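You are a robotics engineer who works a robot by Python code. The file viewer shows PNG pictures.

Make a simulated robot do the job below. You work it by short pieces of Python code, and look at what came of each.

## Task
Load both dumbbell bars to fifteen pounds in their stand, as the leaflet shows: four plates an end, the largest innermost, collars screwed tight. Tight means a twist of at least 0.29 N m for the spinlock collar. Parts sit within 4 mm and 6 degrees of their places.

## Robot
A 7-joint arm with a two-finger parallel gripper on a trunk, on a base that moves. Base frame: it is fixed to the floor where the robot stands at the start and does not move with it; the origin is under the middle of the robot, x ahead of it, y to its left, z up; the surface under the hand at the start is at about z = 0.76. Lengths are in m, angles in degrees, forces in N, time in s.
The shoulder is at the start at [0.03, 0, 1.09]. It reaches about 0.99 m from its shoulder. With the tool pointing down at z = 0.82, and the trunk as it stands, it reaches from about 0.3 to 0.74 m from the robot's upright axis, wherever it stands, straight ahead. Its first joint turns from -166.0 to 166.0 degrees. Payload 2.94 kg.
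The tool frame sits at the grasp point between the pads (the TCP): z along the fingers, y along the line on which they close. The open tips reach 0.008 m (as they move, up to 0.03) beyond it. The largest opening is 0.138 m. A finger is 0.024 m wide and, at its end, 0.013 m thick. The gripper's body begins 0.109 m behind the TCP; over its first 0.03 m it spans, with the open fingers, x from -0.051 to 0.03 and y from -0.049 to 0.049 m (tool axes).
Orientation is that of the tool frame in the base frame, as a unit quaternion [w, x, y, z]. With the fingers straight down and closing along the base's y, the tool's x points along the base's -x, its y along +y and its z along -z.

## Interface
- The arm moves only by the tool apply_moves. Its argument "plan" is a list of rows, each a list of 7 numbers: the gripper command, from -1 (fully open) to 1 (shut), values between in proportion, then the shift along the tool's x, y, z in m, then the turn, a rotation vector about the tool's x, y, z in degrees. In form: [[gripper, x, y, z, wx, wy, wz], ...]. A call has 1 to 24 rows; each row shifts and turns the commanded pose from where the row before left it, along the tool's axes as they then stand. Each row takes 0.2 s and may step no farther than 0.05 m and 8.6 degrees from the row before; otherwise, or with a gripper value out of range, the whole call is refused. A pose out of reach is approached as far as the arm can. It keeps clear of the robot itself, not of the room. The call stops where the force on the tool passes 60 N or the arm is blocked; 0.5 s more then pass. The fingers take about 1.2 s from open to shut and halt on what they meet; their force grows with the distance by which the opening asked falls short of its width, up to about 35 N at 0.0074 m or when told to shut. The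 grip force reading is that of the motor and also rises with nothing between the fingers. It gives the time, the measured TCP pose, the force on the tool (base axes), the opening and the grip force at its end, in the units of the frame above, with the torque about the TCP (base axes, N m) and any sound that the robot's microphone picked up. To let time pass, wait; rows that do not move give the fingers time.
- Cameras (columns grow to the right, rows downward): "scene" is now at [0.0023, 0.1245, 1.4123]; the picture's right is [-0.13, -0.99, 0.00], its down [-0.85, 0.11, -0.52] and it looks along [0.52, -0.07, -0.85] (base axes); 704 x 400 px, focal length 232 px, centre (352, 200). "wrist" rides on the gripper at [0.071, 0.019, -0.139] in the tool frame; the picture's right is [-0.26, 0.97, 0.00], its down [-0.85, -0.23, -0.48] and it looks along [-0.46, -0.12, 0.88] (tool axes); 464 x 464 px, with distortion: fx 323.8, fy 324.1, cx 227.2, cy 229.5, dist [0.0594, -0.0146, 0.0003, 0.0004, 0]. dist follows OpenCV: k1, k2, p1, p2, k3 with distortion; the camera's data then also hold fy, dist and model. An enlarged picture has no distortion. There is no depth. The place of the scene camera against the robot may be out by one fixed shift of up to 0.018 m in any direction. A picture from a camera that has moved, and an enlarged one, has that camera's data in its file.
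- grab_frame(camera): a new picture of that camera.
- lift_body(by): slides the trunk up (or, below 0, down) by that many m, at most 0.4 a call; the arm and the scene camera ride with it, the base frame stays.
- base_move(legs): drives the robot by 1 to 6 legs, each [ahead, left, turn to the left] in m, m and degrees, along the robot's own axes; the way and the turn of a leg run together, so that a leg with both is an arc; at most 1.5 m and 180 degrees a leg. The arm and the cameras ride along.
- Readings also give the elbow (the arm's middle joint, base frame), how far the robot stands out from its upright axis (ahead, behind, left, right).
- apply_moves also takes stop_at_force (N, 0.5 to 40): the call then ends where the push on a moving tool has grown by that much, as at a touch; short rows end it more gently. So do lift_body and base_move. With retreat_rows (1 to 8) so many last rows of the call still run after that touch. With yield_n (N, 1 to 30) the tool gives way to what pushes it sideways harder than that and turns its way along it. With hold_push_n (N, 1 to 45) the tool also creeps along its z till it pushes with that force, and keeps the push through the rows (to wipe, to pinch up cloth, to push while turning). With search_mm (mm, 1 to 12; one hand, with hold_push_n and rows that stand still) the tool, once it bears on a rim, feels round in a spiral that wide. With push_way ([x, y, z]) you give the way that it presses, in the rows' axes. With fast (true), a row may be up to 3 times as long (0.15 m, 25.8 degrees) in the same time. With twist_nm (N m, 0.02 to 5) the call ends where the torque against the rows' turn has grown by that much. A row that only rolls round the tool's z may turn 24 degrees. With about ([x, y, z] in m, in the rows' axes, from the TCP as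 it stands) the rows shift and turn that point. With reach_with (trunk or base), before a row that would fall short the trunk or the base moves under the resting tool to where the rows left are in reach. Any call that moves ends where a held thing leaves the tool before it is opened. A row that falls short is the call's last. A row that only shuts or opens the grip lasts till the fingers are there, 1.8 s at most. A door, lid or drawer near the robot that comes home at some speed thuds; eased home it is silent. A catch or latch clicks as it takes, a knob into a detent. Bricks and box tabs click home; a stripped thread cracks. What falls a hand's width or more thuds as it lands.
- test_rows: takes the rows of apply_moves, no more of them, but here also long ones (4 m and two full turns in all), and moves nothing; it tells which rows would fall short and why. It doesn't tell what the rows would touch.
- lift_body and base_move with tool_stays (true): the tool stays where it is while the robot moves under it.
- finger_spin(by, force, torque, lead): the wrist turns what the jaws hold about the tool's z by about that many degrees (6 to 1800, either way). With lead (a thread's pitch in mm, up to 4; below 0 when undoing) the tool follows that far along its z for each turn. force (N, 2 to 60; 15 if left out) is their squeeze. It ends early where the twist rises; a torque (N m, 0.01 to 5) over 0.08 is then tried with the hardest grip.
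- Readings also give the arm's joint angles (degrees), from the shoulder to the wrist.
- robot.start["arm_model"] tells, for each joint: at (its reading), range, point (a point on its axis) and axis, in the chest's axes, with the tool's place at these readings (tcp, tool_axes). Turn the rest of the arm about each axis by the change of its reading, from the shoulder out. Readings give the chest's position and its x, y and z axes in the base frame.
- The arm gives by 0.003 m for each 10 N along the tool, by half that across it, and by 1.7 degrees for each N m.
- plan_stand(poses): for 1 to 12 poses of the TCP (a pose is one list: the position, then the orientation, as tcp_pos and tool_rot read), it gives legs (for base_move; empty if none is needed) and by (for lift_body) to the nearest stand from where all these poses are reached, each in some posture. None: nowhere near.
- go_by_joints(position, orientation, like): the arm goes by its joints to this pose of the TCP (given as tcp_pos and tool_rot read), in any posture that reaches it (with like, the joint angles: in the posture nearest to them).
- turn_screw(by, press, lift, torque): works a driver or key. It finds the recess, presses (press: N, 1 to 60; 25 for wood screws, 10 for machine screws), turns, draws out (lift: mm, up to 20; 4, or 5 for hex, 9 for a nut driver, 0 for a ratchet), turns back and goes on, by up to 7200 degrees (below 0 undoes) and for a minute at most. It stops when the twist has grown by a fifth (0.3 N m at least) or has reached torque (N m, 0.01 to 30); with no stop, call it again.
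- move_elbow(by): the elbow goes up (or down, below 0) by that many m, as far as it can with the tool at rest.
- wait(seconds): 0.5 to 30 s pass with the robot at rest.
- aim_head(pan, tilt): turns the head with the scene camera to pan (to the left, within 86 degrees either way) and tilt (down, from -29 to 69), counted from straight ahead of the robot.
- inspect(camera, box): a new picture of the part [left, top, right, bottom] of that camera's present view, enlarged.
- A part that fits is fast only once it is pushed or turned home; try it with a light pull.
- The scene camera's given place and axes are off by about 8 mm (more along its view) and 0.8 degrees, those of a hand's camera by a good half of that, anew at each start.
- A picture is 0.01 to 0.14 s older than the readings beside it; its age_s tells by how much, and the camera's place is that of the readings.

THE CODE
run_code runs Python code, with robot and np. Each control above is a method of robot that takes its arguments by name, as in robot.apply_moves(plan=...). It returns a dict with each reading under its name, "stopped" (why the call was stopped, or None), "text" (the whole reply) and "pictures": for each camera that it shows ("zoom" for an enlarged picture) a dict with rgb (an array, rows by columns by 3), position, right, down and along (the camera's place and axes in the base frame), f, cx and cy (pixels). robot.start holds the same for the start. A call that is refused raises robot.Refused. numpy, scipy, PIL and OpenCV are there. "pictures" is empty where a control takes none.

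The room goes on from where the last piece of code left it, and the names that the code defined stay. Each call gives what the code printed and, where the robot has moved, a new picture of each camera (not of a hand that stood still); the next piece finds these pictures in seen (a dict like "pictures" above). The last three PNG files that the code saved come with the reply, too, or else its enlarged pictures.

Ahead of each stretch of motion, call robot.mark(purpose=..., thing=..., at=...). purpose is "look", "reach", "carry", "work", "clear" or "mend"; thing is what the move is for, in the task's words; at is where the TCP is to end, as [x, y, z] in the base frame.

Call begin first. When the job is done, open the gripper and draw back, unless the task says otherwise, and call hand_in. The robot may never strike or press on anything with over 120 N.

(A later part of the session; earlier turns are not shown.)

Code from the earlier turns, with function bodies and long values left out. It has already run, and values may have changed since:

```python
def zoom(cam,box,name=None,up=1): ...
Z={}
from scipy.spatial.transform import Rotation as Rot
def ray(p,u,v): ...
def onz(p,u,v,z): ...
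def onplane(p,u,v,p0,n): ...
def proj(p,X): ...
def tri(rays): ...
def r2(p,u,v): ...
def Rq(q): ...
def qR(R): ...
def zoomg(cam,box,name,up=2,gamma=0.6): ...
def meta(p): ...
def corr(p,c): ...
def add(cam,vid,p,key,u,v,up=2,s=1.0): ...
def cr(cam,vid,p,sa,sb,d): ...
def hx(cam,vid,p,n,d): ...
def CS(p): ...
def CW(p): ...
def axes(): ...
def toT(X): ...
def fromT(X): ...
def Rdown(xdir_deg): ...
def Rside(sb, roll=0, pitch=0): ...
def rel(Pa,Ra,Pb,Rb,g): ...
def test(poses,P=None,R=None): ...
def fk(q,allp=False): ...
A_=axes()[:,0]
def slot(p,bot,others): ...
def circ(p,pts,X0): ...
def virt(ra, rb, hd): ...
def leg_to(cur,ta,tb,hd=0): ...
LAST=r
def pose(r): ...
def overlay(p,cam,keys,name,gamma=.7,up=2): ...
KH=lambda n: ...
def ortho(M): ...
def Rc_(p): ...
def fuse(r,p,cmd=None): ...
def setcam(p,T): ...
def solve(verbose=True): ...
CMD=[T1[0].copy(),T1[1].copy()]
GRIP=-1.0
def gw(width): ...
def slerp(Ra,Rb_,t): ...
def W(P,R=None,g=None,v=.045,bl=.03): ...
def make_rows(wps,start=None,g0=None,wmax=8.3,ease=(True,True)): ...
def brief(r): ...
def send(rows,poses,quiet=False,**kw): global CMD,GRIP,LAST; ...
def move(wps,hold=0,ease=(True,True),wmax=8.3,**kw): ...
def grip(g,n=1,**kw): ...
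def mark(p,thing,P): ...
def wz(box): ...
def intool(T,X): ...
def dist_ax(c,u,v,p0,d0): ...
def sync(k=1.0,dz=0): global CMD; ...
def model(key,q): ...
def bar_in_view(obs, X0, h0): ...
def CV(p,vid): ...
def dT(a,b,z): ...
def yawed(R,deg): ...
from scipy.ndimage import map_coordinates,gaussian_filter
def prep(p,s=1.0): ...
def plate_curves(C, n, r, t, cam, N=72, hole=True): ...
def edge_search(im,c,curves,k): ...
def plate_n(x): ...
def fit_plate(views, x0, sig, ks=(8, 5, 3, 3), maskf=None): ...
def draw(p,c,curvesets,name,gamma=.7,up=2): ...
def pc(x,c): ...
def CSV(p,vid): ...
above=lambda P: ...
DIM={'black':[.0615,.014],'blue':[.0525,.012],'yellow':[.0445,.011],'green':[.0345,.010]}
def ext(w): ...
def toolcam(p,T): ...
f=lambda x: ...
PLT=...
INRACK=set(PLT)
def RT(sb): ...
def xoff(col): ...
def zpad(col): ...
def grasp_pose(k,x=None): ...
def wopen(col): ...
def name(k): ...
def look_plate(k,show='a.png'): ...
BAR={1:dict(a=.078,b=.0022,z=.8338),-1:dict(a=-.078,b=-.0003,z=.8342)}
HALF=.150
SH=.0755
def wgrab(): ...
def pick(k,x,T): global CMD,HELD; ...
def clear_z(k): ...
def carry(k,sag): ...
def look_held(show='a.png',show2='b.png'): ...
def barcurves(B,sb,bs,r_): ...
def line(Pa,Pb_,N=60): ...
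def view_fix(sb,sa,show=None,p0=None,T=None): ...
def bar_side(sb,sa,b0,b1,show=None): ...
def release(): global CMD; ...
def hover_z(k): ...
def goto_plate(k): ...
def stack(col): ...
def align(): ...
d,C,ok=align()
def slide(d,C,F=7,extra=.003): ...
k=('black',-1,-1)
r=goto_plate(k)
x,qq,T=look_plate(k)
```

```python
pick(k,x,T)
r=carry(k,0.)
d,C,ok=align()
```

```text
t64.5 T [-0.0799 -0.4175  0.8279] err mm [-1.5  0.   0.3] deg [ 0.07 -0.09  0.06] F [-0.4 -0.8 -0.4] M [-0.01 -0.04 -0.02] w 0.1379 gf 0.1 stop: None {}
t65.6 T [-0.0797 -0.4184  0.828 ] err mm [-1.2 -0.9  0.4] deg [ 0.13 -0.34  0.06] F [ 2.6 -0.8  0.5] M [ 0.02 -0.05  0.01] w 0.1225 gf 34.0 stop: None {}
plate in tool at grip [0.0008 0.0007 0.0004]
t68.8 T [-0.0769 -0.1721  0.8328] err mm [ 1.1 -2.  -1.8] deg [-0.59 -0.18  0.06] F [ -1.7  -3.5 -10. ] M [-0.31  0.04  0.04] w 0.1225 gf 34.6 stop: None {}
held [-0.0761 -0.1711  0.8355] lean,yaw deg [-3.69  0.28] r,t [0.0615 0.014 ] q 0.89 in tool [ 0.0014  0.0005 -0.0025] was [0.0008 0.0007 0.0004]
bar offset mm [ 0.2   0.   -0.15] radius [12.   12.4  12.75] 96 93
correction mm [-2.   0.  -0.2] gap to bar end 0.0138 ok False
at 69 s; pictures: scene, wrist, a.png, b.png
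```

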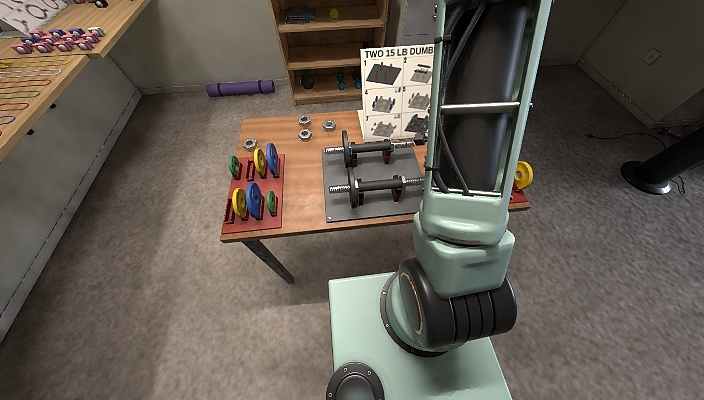

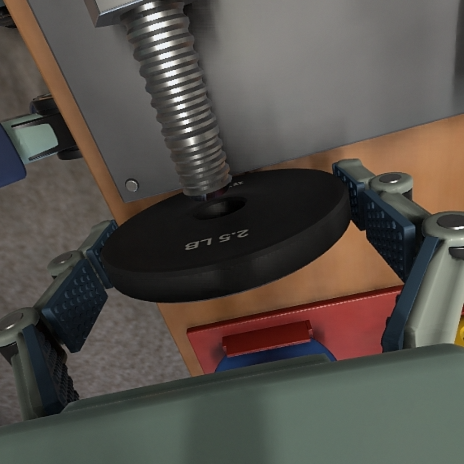

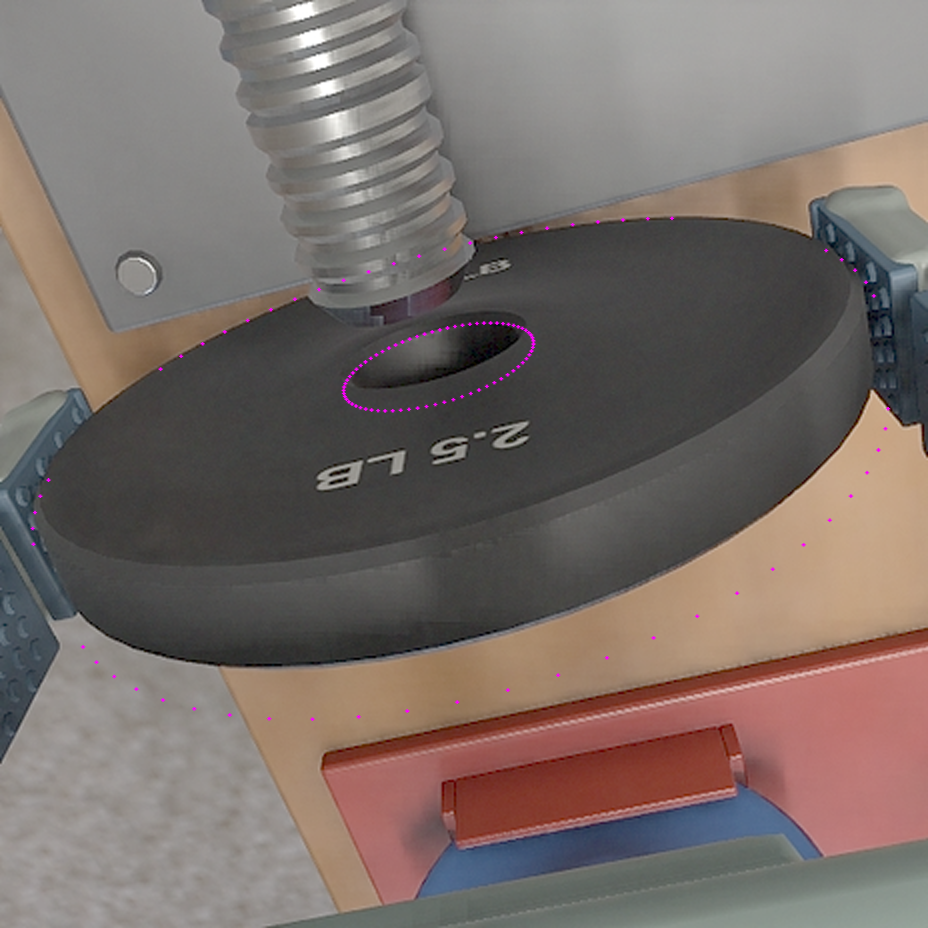

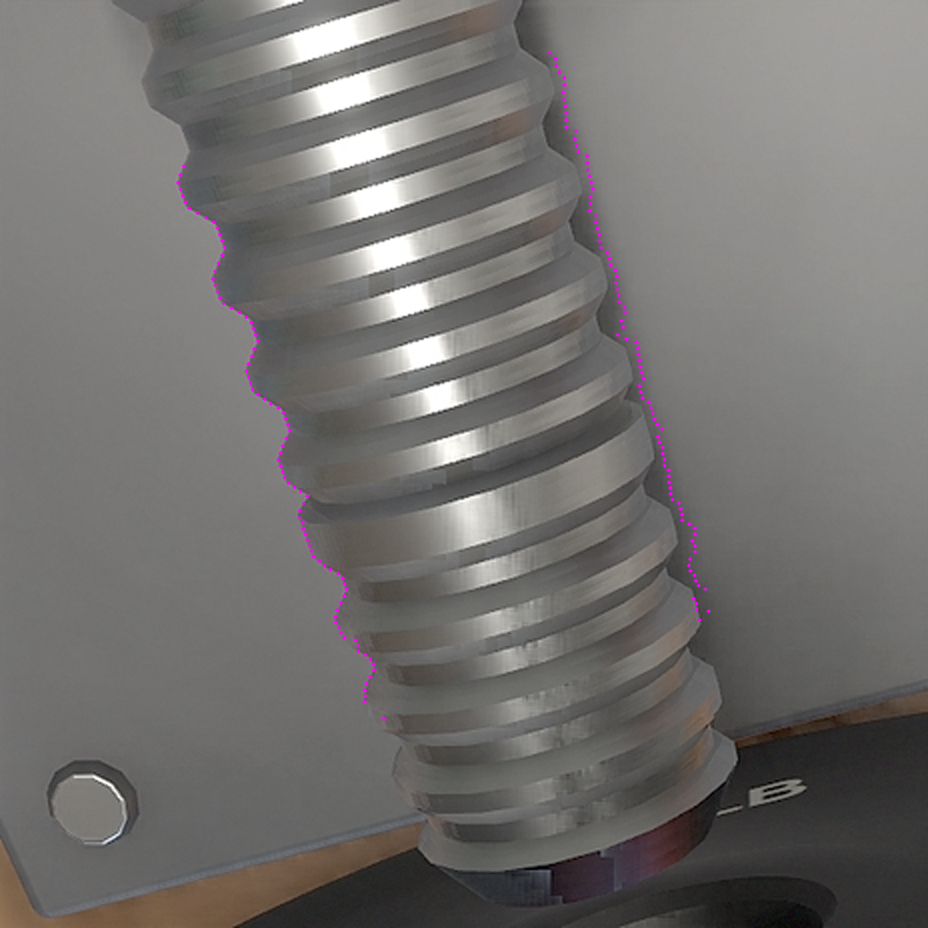

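```python
def look_held2(lean0,show='a.png',dC=(0,0,0)):
    k=HELD['k'];col,sb,sa=k;p0,T=wgrab();c0=CW(setcam(p0,T))
    C=toT(T[0]+T[1]@HELD['C'])+dC
    x0=np.r_[C,lean0,0,DIM[col]]
    uv=proj(c0,np.concatenate([P for P,m in pc(x0,c0)]));lo=uv.min(0)-14;hi=uv.max(0)+14
    p=wz([max(lo[0],0),max(lo[1],0),min(hi[0],464),min(hi[1],464)]);c=CW(p)
    x,qq=fit_plate([(c,prep(p),1)],x0,[.001,.003,.002,.04,.02,.0001,.0002],ks=(12,8,5,3,2))
    draw(p,c,[pc(x,c)],show,gamma=.5)
    Ct=intool(T,fromT(x[:3]))
    print('held',x[:3],'lean,yaw deg',np.degrees(x[3:5]).round(2),'r,t',x[5:],'q',round(qq,2),'in tool',Ct,'was',HELD['C'])
    return x,T,Ct,qq
HELD['C']=np.array([.0008,0,.0008])
x,T,Ct,qq=look_held2(-.14,dC=(0,.001,0))
```

```text
held [-0.0766 -0.1701  0.8314] lean,yaw deg [-6.41  0.07] r,t [0.0615 0.0137] q 0.96 in tool [ 0.0024 -0.0001  0.0016] was [0.0008 0.     0.0008]
at 69 s; pictures: a.png
```

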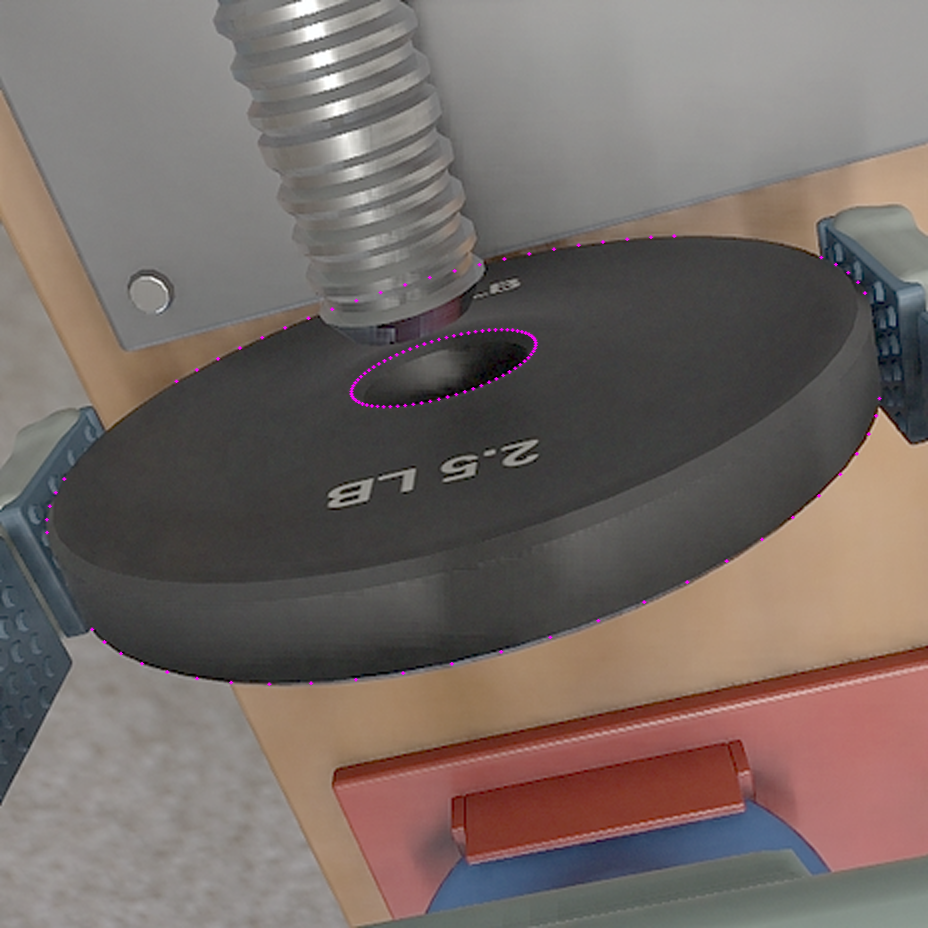

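```python
HELD['C']=Ct
def rot_about(P,R,C,rv_deg):
    M=Rot.from_rotvec(np.radians(rv_deg)).as_matrix();return C+M@(P-C),M@R
mark('mend','black plate',CMD[0]+[0,0,.004])
P1=CMD[0]+dT(-.001,-.001,.0045);P2,R2=rot_about(P1,CMD[1],P1+CMD[1]@Ct,A_*5.5)
r=move([W(P1,v=.005,bl=.001),W(P2+dT(0,.001,0),R2,v=.005)],wmax=3,ease=(False,False))
x,T,Ct,qq=look_held2(0.)
```

```text
t69.8 T [-0.0775 -0.1704  0.8372] err mm [ 1.5 -0.2 -1.6] deg [-0.13 -0.06  0.07] F [  0.2  -0.5 -11.3] M [-0.04 -0.    0.04] w 0.1225 gf 34.4 stop: None {}
held [-0.0778 -0.1681  0.8359] lean,yaw deg [-1.01 -0.02] r,t [0.0615 0.0139] q 0.95 in tool [ 0.0023 -0.0001  0.0018] was [ 0.0024 -0.0001  0.0016]
at 70 s; pictures: scene, wrist, a.png
```

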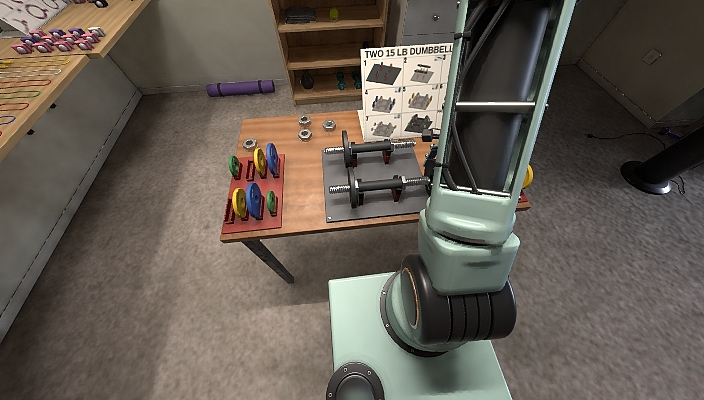

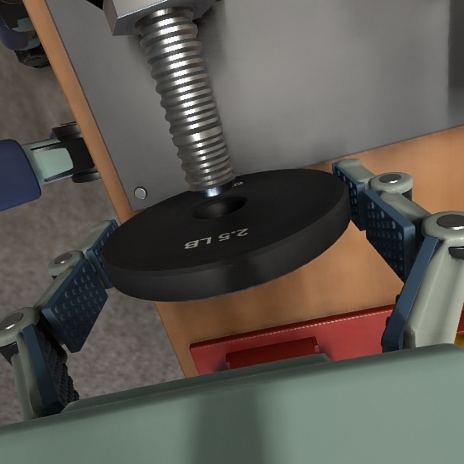

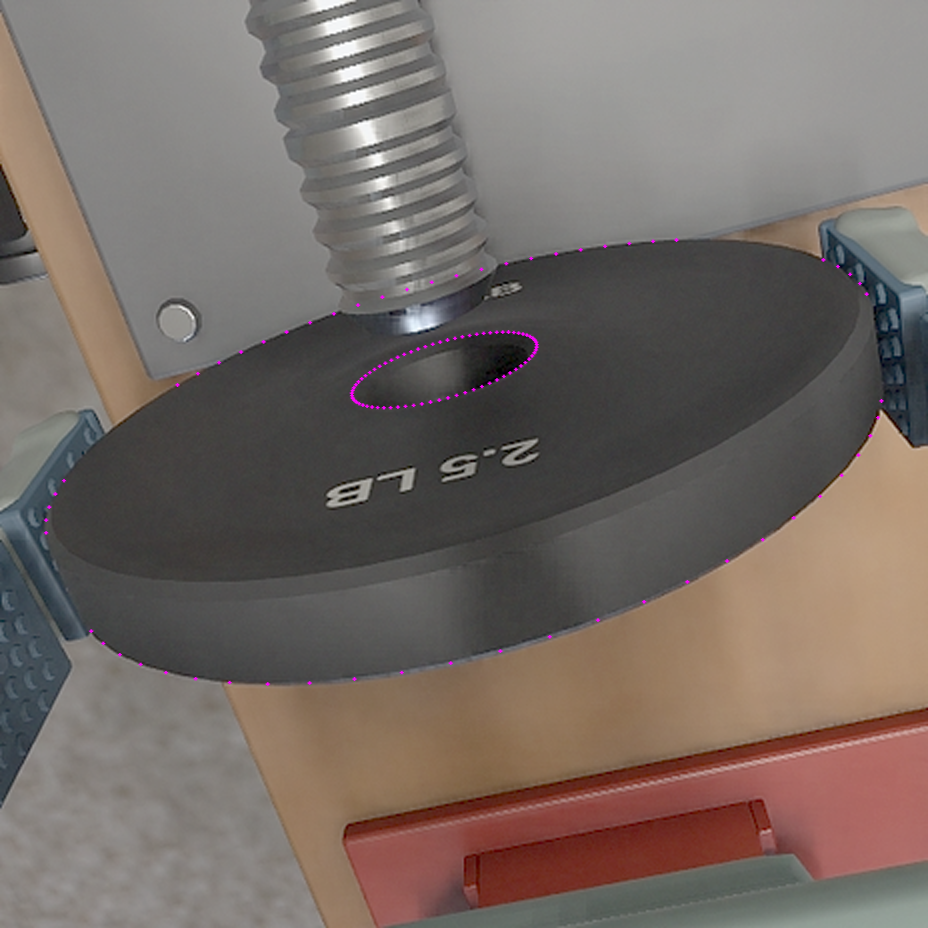

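```python
HELD['C']=Ct;C=toT(T[0]+T[1]@Ct)
def slide(d,C,F=7,extra=.003,tilt=0.):
    col,sb,sa=HELD['k'];home=BAR[sa]['b']+sb*(SH+stack(col)+DIM[col][1]/2);L=abs(C[1]-home)
    P,R=rot_about(CMD[0]+dT(*d),CMD[1],CMD[0]+dT(*d)+CMD[1]@HELD['C'],A_*tilt)
    r=move([W(P+dT(0,-sb*.005,0),R,v=.006,bl=.002),W(P+dT(0,-sb*(L+extra),0),v=.012)],ease=(False,False),stop_at_force=F)
    p0,T=wgrab();Cn=toT(T[0]+T[1]@HELD['C']);gap=sb*(Cn[1]-home)
    print('plate at',Cn,'short of home mm',round(gap*1e3,1));return gap,r
da,w=bar_side(-1,-1,.10,.138)
mark('carry','black plate',CMD[0]+dT(0,.085,0))
gap,r=slide(np.array([BAR[-1]['a']+da-C[0],0,BAR[-1]['z']+.0003-C[2]]),C,tilt=1.2)
```

```text
bar offset mm [ 0.16 -0.1  -0.3 ] radius [11.64 12.1  12.4 ] 94 96
t74.2 T [-0.0792 -0.0858  0.8351] err mm [ 0.2 -3.8 -2.3] deg [-0.22 -0.33 -0.1 ] F [  2.2  -1.5 -15.8] M [-0.11  0.   -0.04] w 0.1225 gf 34.5 stop: stopped in row 8: the force on the tool changed by as much as was asked; the commanded pose now lies on the row's line, as far along as the tool got {}
plate at [-0.0792 -0.0836  0.834 ] short of home mm 0.8
at 74 s; pictures: scene, wrist, 167_zoom.png
```

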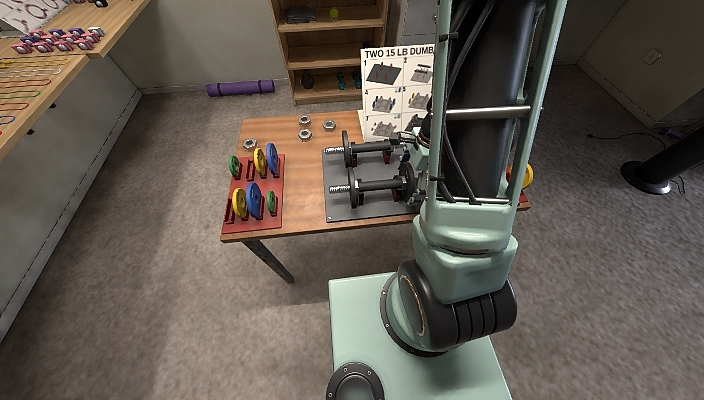

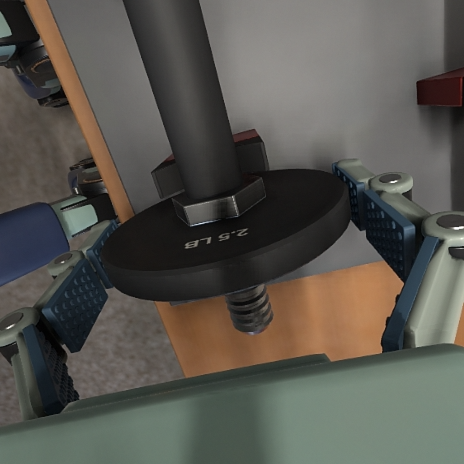

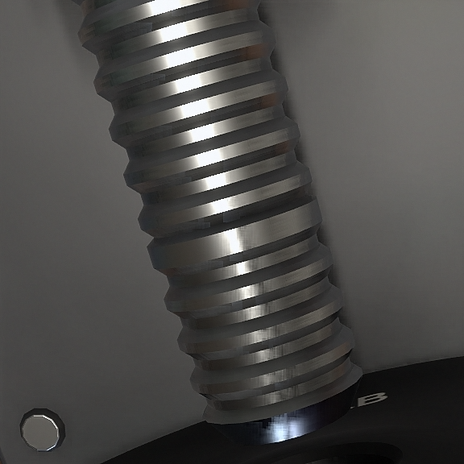

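```python
release()
Z['t']=wz([130,130,300,260]);overlay(Z['t'],'w',[],'b.png',gamma=.45)
def goto_plate(k):
    col,sb,sa=k;G=grasp_pose(k);mark('reach',name(k),G);P=CMD[0];Pt=toT(P);s0=np.sign(Pt[1]);hz=hover_z(k);Gt=toT(G)
    H=np.r_[G[:2],hz];g=gw(wopen(col));zs=.834+.06+.03*0+ext(wopen(col))+.022
    if s0==sb:
        w=[W(P+dT(0,sb*.012,.02),v=.025,bl=.008),W(fromT([Pt[0],Pt[1]+sb*.07,max(hz,.90)]),RT(sb),None,bl=.035),W(np.r_[G[:2],hz+.014]-dT(0,sb*.012,0),RT(sb),g,bl=.02),W(H,v=.025)]
    else:
        zt=max(hz+.02,.955)
        w=[W(P+dT(0,s0*.008,.02),v=.025,bl=.008),W(fromT([Pt[0],Pt[1]+s0*.01,zt-.01]),None,None,bl=.03),W(fromT([(Pt[0]+Gt[0])/2,(Pt[1]+Gt[1])/2,zt+.02]),Rdown(180),g,bl=.08),W(np.r_[G[:2],hz+.016],RT(sb),bl=.012),W(H,v=.025)]
    return move(w)
k=('black',-1,1)
r=goto_plate(k);x,qq,T=look_plate(k);print(r['joint angles'])
```

```text
t74.8 T [-0.0801 -0.0849  0.8364] err mm [-0.7 -2.9 -1. ] deg [-0.14 -0.42 -0.11] F [-0.1  0.   0. ] M [ 0.01 -0.02  0.03] w 0.138 gf 0.1 stop: None {}
t77.8 T [ 0.08   -0.4608  0.9223] err mm [ 2.  -0.4  2.1] deg [0.   0.   0.22] F [-0.5 -0.2  0.6] M [0.05 0.02 0.04] w 0.138 gf 0.0 stop: None {}
('black', -1, 1) fit-nominal mm [-0.7 -1.5 -0.6] lean,yaw deg [0.4 0. ] r,t [0.0615 0.0139] q 0.97 tcp [ 0.08   -0.4607  0.9223]
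[32.2, 65.3, -31.6, 38.1, 28.7, 81.5, 38.9]
at 78 s; pictures: scene, wrist, b.png, a.png
```

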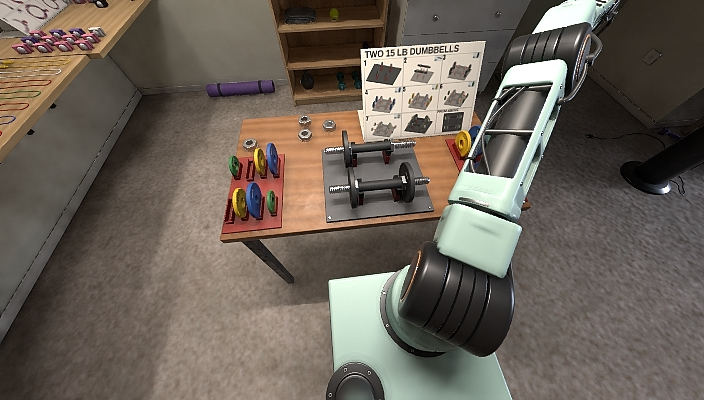

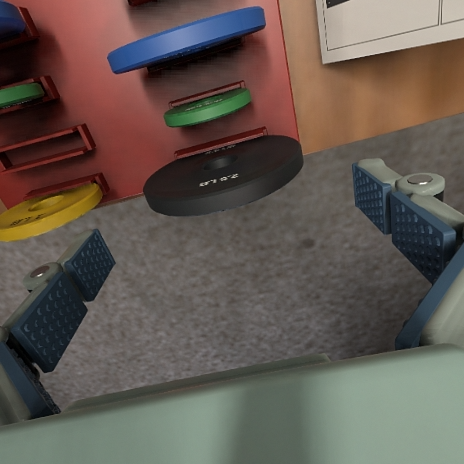

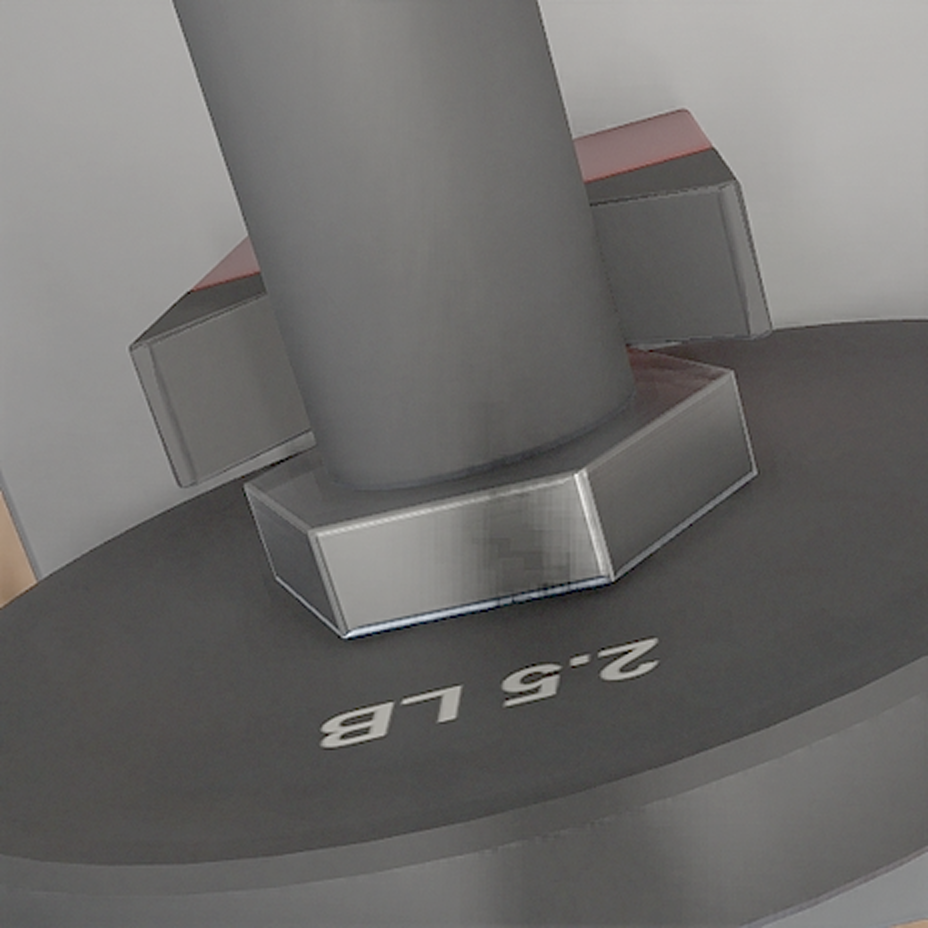

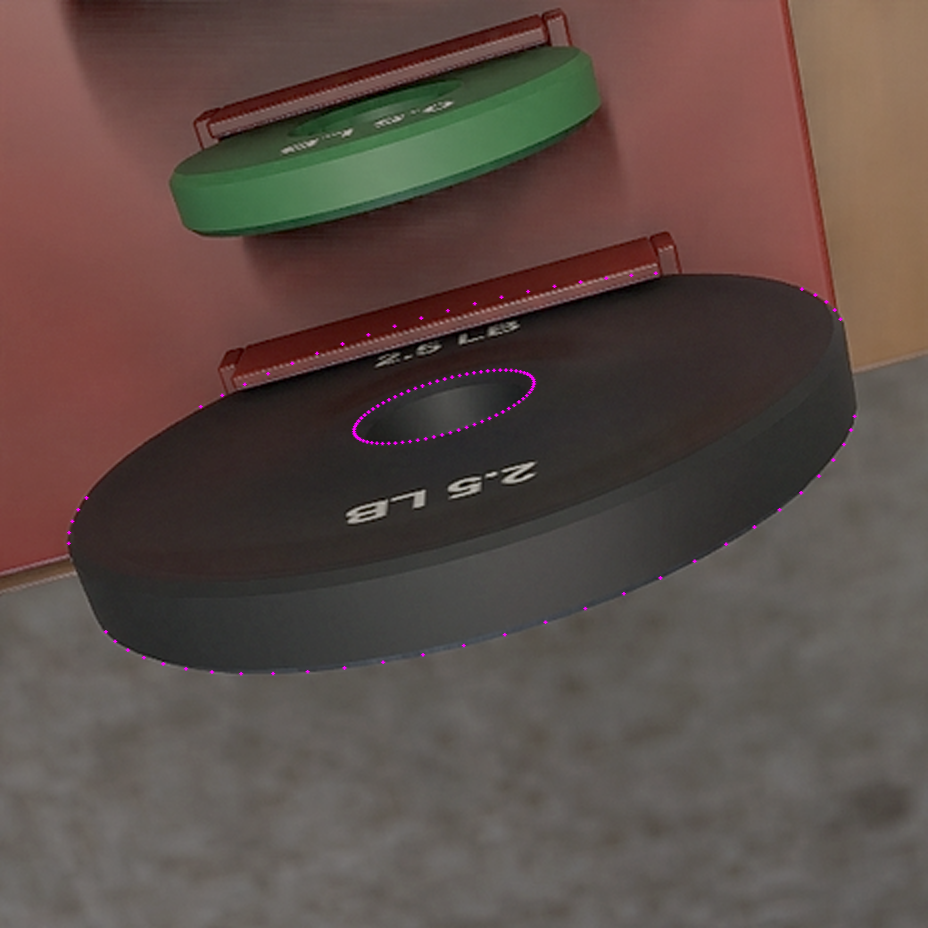

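```python
pick(k,x,T)
r=carry(k,0.0055)
d,C,ok=align()
```

```text
t79.8 T [ 0.0762 -0.4629  0.8256] err mm [-1.2 -1.  -2. ] deg [-0.09 -0.07  0.22] F [-0.7 -0.3 -0.1] M [-0.01 -0.01  0.01] w 0.138 gf 0.0 stop: None {}
t81.0 T [ 0.0763 -0.463   0.8258] err mm [-1.  -1.1 -1.8] deg [-0.11 -0.23  0.22] F [0.9 0.1 0.5] M [ 0.01 -0.01  0.01] w 0.1226 gf 34.3 stop: None {}
plate in tool at grip [ 0.0011  0.0003 -0.002 ]
t84.4 T [ 0.0799 -0.1676  0.8353] err mm [ 1.9  0.3 -2. ] deg [0.11 0.23 0.15] F [ -0.3   0.7 -11.5] M [-0.   -0.02  0.02] w 0.1226 gf 34.3 stop: None {}
held [ 0.0796 -0.1668  0.8365] lean,yaw deg [-0.31 -0.03] r,t [0.0615 0.0137] q 0.94 in tool [ 0.0007  0.0001 -0.0009] was [ 0.0011  0.0003 -0.002 ]
bar offset mm [0.16 0.15 0.15] radius [11.34 12.05 12.35] 96 96
correction mm [-1.4  0.  -3.2] gap to bar end 0.012 ok True
at 84 s; pictures: scene, wrist, a.png, b.png
```

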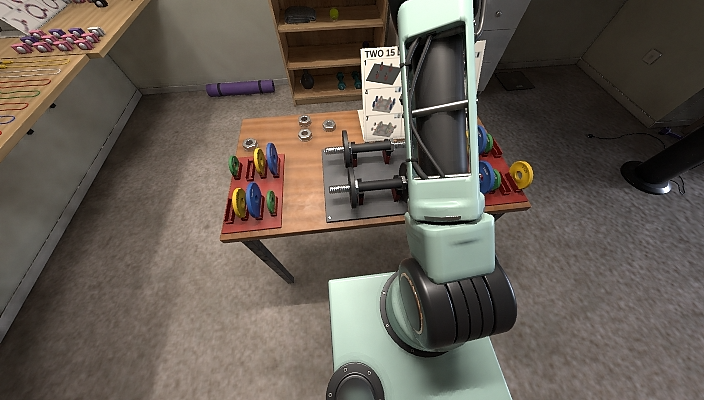

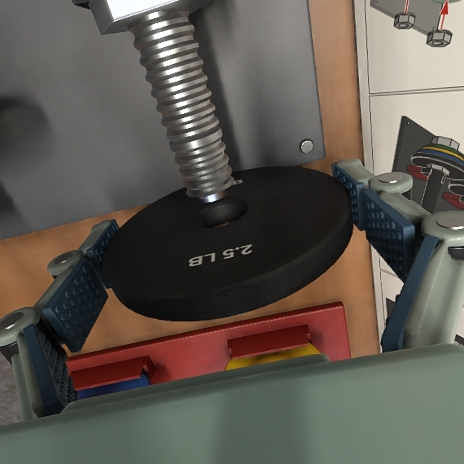

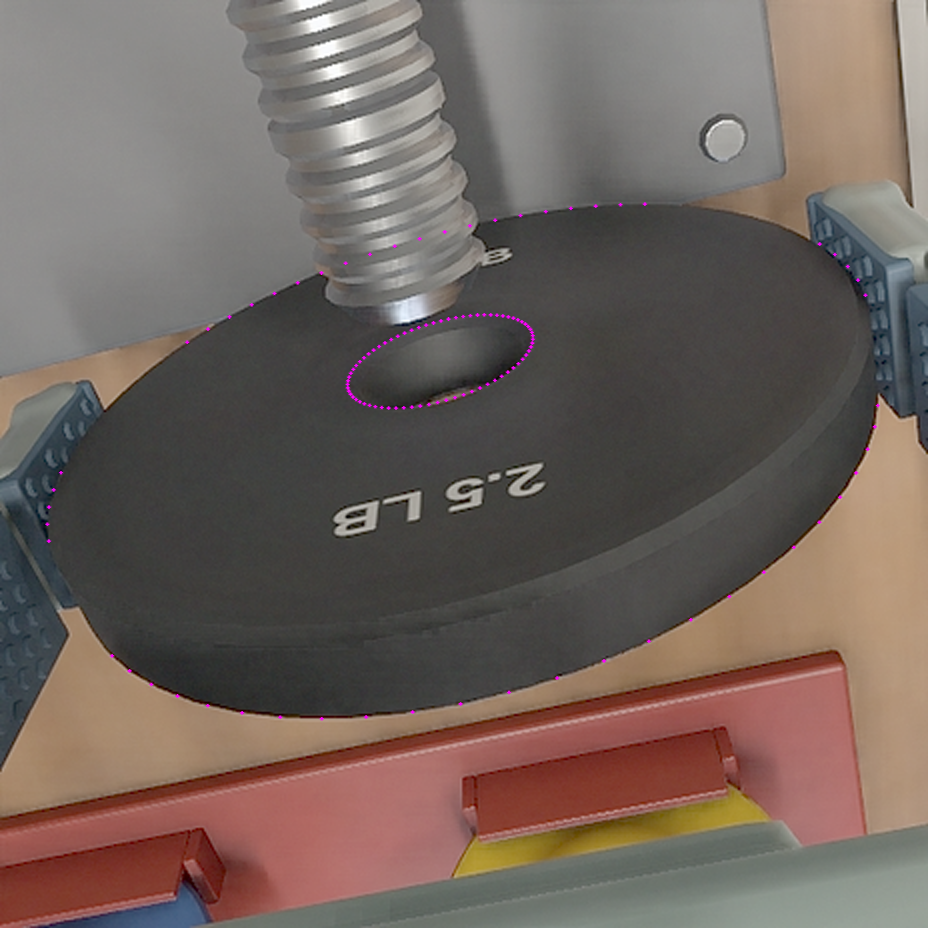

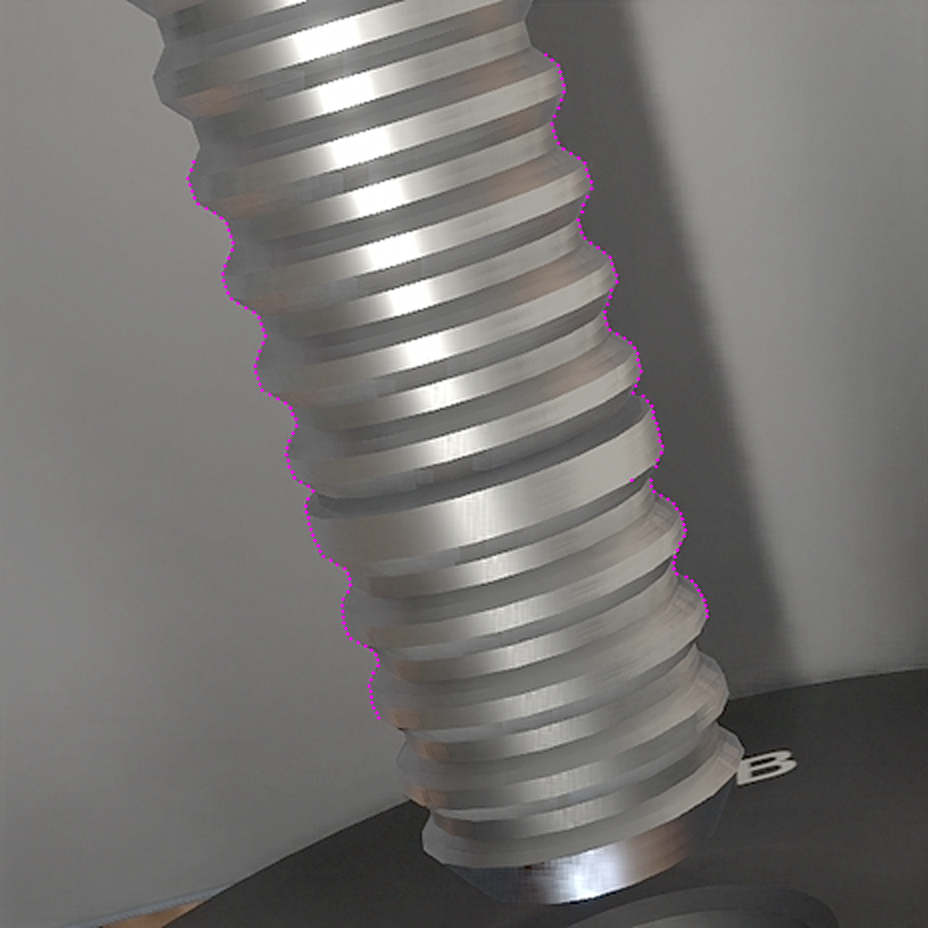

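```python
BAR[-1]['z']=.8336
gap,r=slide(np.array([-.0013,0,-.0027]),C)
```

```text
t88.4 T [ 0.0777 -0.0808  0.8328] err mm [ 1.  -2.4 -1.8] deg [0.09 0.07 0.06] F [  0.5  -2.6 -12.2] M [0.05 0.04 0.03] w 0.1226 gf 34.8 stop: None {}
plate at [ 0.0779 -0.0803  0.8344] short of home mm 0.0
at 88 s; pictures: scene, wrist
```

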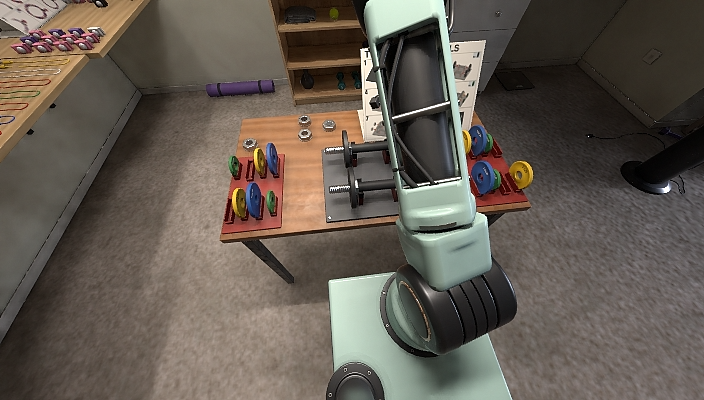

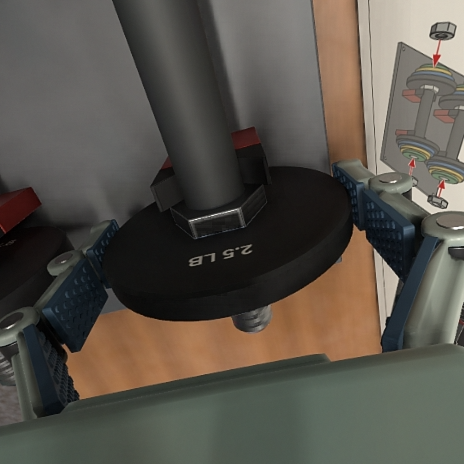

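```python
release()
k=('blue',-1,1)
r=goto_plate(k);x,qq,T=look_plate(k)
```

```text
t89.2 T [ 0.0777 -0.0802  0.834 ] err mm [ 1.  -1.8 -0.6] deg [0.09 0.07 0.15] F [-0.4 -0.2 -0.5] M [-0.02  0.01  0.01] w 0.1381 gf 0.0 stop: None {}
t91.5 T [ 0.0758 -0.3779  0.9094] err mm [-2.2  2.5 -0.5] deg [ 0.16 -0.02  0.06] F [-0.6  0.4  0.4] M [0.03 0.03 0.  ] w 0.1217 gf 0.0 stop: None {}
('blue', -1, 1) fit-nominal mm [ 0.1 -0.7 -1. ] lean,yaw deg [0.4 0. ] r,t [0.0525 0.0119] q 0.99 tcp [ 0.076  -0.3777  0.909 ]
at 91 s; pictures: scene, wrist, a.png
```

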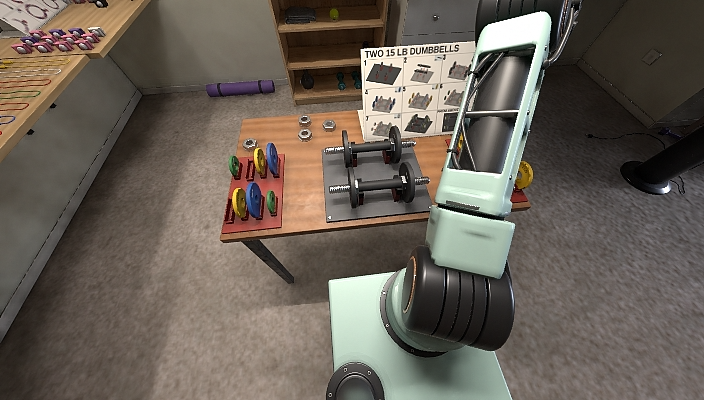

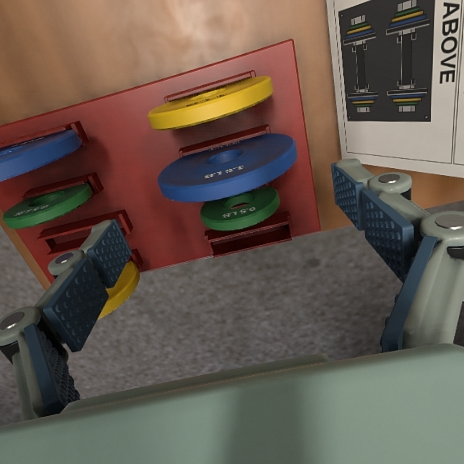

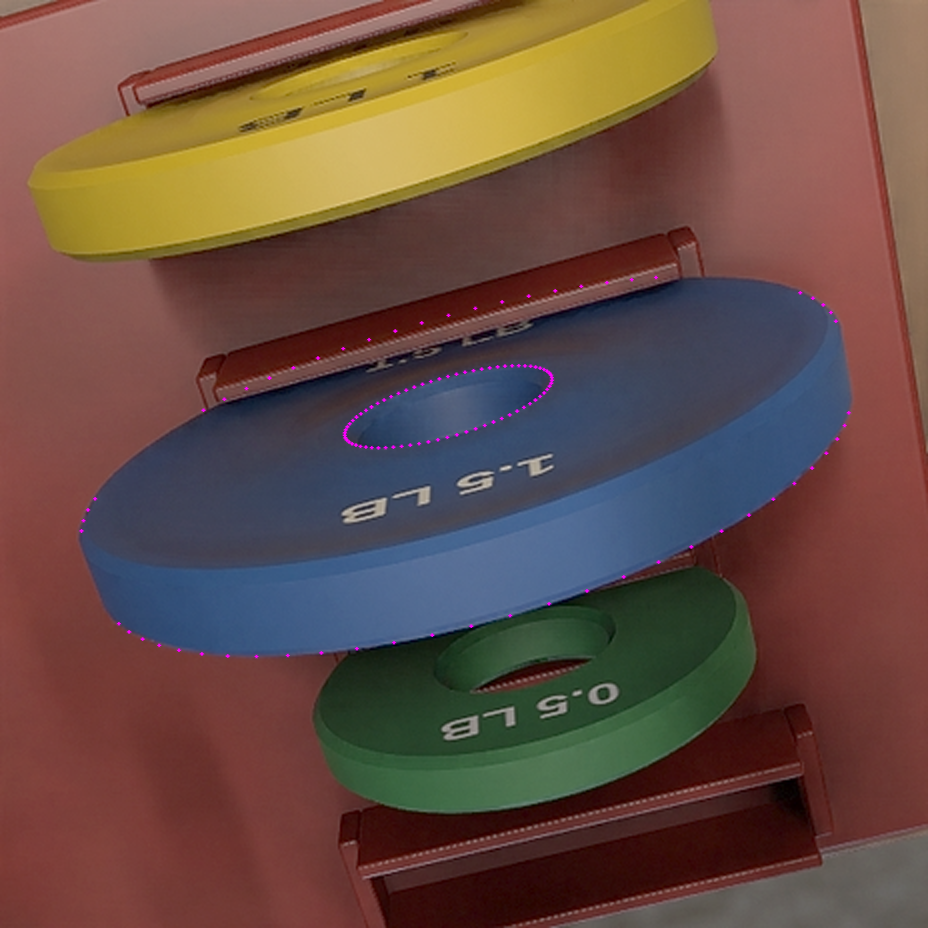

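```python
ZR=.7657
for kk in PLT: PLT[kk][2]=ZR+DIM[kk[0]][0]
def pick(k,x,T):
    global CMD,HELD
    CMD=[CMD[0]+.5*(T[0]-CMD[0]),slerp(CMD[1],T[1],.4)]
    x=x.copy();x[2]=PLT[k][2];G=grasp_pose(k,x)
    mark('reach',name(k),G)
    move([W(G+[0,0,.03],RT(k[1]),v=.035,bl=.01),W(G,v=.02)])
    p0,Tg=wgrab();c0=CW(setcam(p0,Tg))
    uv=proj(c0,np.concatenate([P for P,m in pc(x,c0)]));lo=uv.min(0)-14;hi=uv.max(0)+14
    p=wz([max(lo[0],0),max(lo[1],0),min(hi[0],464),min(hi[1],464)]);c=CW(p)
    x0=np.r_[x[:3],0,0,DIM[k[0]]]
    y,qq=fit_plate([(c,prep(p),1)],x0,[.002,.002,.001,.004,.004,.0001,.0002],ks=(9,5,3),maskf=above)
    Ct=intool(Tg,fromT(y[:3]));print('before closing: plate in tool',Ct,'q',round(qq,2))
    if qq<.75 or np.abs(y[:3]-x[:3]).max()>.004: draw(p,c,[pc(y,c)],'c.png');raise RuntimeError('plate not as expected')
    e=np.array([Ct[0]-xoff(k[0]),Ct[1],0])
    rows=[];poses=[]
    if abs(e[0])>.0014 or abs(e[1])>.0025:
        Pn=CMD[0]+CMD[1]@e;rows.append(rel(CMD[0],CMD[1],Pn,CMD[1],GRIP));poses.append((Pn,CMD[1]));Ct=Ct-.8*e
    rows.append([1.,0,0,0,0,0,0]);poses.append(poses[-1] if poses else tuple(CMD))
    r=send(rows,poses)
    assert abs(r['grip_width']-2*DIM[k[0]][0])<.004,'width'
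    Ct[1]=0;HELD=dict(k=k,C=Ct+[0,0,.0005]);INRACK.discard(k)
def align():
    col,sb,sa=HELD['k'];x,T,Ct,qq=look_held('a.png')
    Cm=HELD['C']*np.array([0,0,.25])+Ct*np.array([1,1,.75]);C=toT(T[0]+T[1]@Cm)
    da,w=bar_side(sb,sa,max(.10,SH+stack(col)+.008),.138 if col=='black' else .143,'b.png')
    d=np.array([BAR[sa]['a']+da-C[0],0,BAR[sa]['z']-C[2]]);HELD['C']=Cm
    ok=qq>.8 and .0118<w<.0132 and abs(da)<.002 and np.abs(np.degrees(x[3:5])).max()<1.6 and np.abs(d).max()<.006 and abs(LAST['contact_force'][0])<2.5 and abs(LAST['contact_force'][1])<2.5
    print('correction mm',(d*1e3).round(1),'gap to bar end',round(sb*(C[1]-BAR[sa]['b'])-HALF-DIM[col][1]/2,4),'ok',ok)
    return d,C,ok
pick(k,x,T)
r=carry(k,0.002)
d,C,ok=align()
```

```text
t92.9 T [ 0.0773 -0.3811  0.8224] err mm [-0.8  0.  -1.8] deg [0.   0.   0.06] F [-0.8 -0.  -0.7] M [ 0.01 -0.    0.  ] w 0.1217 gf 0.2 stop: None {}
before closing: plate in tool [ 0.0081 -0.0002  0.0046] q 0.95
t93.9 T [ 0.0774 -0.3811  0.822 ] err mm [-0.7 -0.  -2.2] deg [0.09 0.07 0.06] F [-0.1  1.5  1.2] M [ 0.03 -0.03  0.04] w 0.1044 gf 34.4 stop: None {}
t96.6 T [ 0.0769 -0.1739  0.8396] err mm [-1.1 -0.  -1.3] deg [-0.25 -0.06  0.06] F [-1.  -0.3 -6.8] M [-0.08  0.06 -0.01] w 0.1044 gf 33.8 stop: None {}
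held [ 0.0774 -0.1657  0.8352] lean,yaw deg [-0.    0.05] r,t [0.0525 0.0114] q 0.98 in tool [ 0.0081 -0.0001  0.0044] was [0.0081 0.     0.0051]
bar offset mm [-0.86 -0.8   1.2 ] radius [11.54 12.3  14.6 ] 108 97
correction mm [ 0.8  0.  -1.2] gap to bar end 0.0119 ok False
at 97 s; pictures: scene, wrist, a.png, b.png
```

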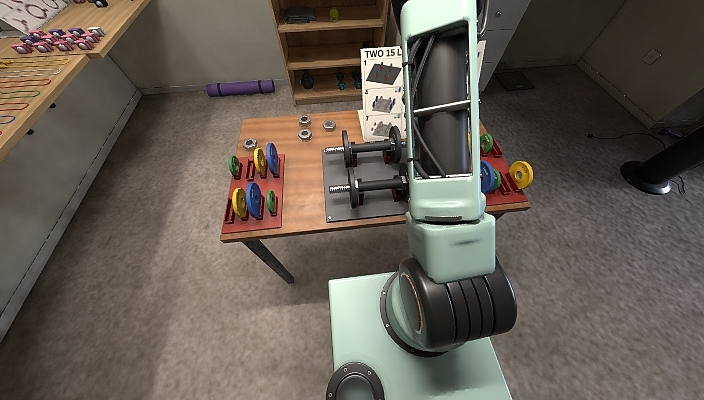

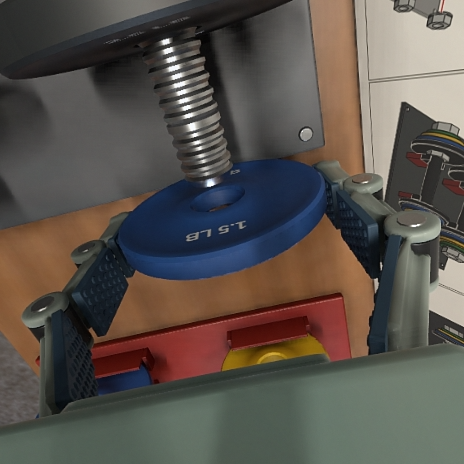

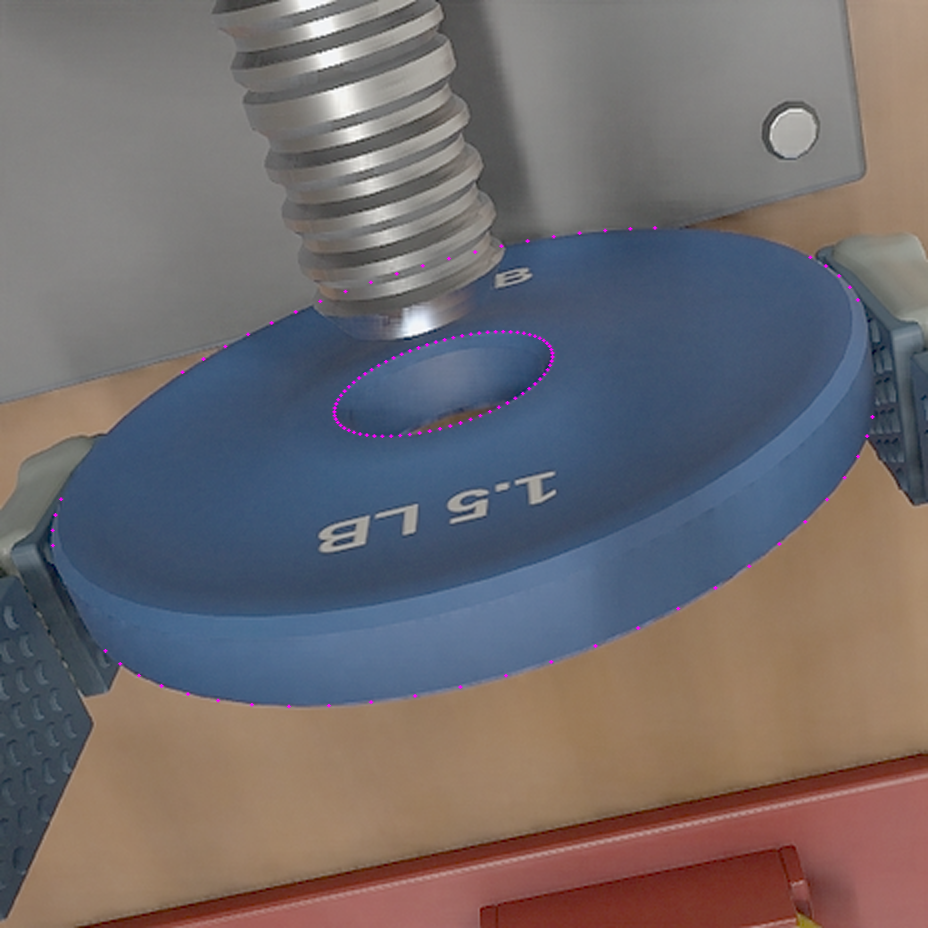

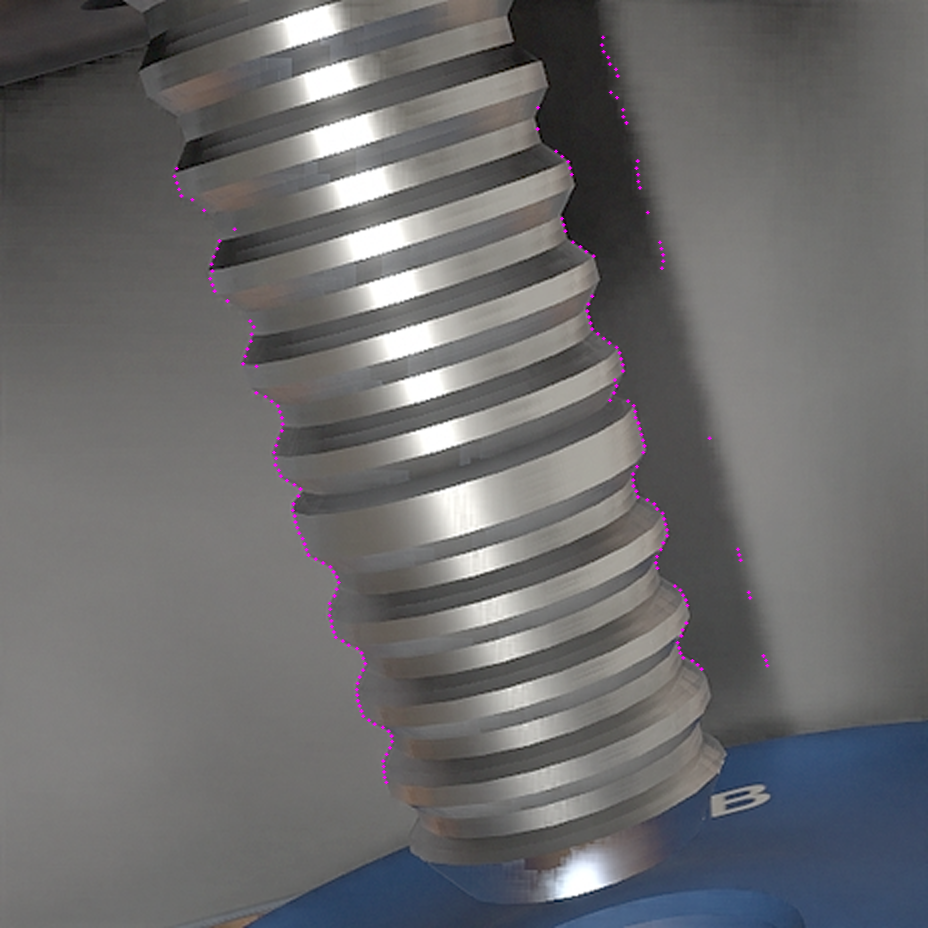

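```python
def bar_side(sb,sa,b0,b1,show=None):
    B=BAR[sa];p0,T=wgrab();c0=CW(setcam(p0,T))
    uv=proj(c0,fromT([[B['a']+da,B['b']+sb*b,B['z']] for da in(-.02,.02) for b in(b0,.152)]));lo=uv.min(0)-3;hi=uv.max(0)+3
    p=wz([max(lo[0],0),max(lo[1],0),min(hi[0],464),min(hi[1],464)]);c=CW(p);im=prep(p,1.0)
    cam=toT(c['position']);v=np.array([B['a']-cam[0],B['z']-cam[2]]);v/=np.linalg.norm(v);e=np.array([-v[1],v[0]]);e*=np.sign(e[0])
    s=np.arange(.0146,.008,-.0001);out={};pts=[]
    for side in(-1,1):
        L=[];PP=[]
        for b in np.arange(b0,b1,.0004):
            P=fromT(np.c_[B['a']+side*s*e[0],np.full(len(s),B['b']+sb*b),B['z']+side*s*e[1]]);q=proj(c,P)-.5
            if q.min()<1 or q.max()>462: continue
            pr=np.stack([map_coordinates(im[...,j],[q[:,1],q[:,0]],order=1) for j in range(3)],1)
            g=np.linalg.norm(pr[4:]-pr[:-4],axis=1)
            j=np.where((g[1:-1]>.045)&(g[1:-1]>=g[:-2])&(g[1:-1]>=g[2:]))[0]
            if len(j): L.append(s[j[0]+3]);PP.append(P[j[0]+3])
        L=np.array(L);m=np.abs(L-np.median(L))<.0012;L=L[m];pts+=list(np.array(PP)[m]);out[side]=(np.percentile(L,[25,50,75]),len(L))
    da=(out[1][0]-out[-1][0])/2;w=(out[1][0]+out[-1][0])/2
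    if show: draw(p,c,[[(np.array(pts),np.ones(len(pts),bool))]],show,gamma=.6)
    print('bar offset mm',(da*1e3).round(2),'radius',(w*1e3).round(2),out[1][1],out[-1][1])
    return float(da[1:].mean()),float(w[2])
d,C,ok=align()
if ok: gap,r=slide(d,C)
```

```text
held [ 0.0774 -0.1657  0.8353] lean,yaw deg [-0.02  0.09] r,t [0.0525 0.0114] q 0.97 in tool [ 0.0081 -0.0001  0.0043] was [ 0.0081 -0.0001  0.0046]
bar offset mm [-1.05 -1.   -0.9 ] radius [11.35 12.1  12.5 ] 108 88
correction mm [-0.4  0.  -1.4] gap to bar end 0.0119 ok True
t100.5 T [ 0.0763 -0.1011  0.8381] err mm [-1.4 -2.6 -1.4] deg [-0.25 -0.06  0.06] F [ 1.3 -2.1 -9.3] M [-0.06 -0.01 -0.07] w 0.1044 gf 34.8 stop: stopped in row 7: the force on the tool changed by as much as was asked; the commanded pose now lies on the row's line, as far along as the tool got {}
plate at [ 0.0766 -0.0932  0.8343] short of home mm -0.1
at 101 s; pictures: scene, wrist, a.png, b.png
```

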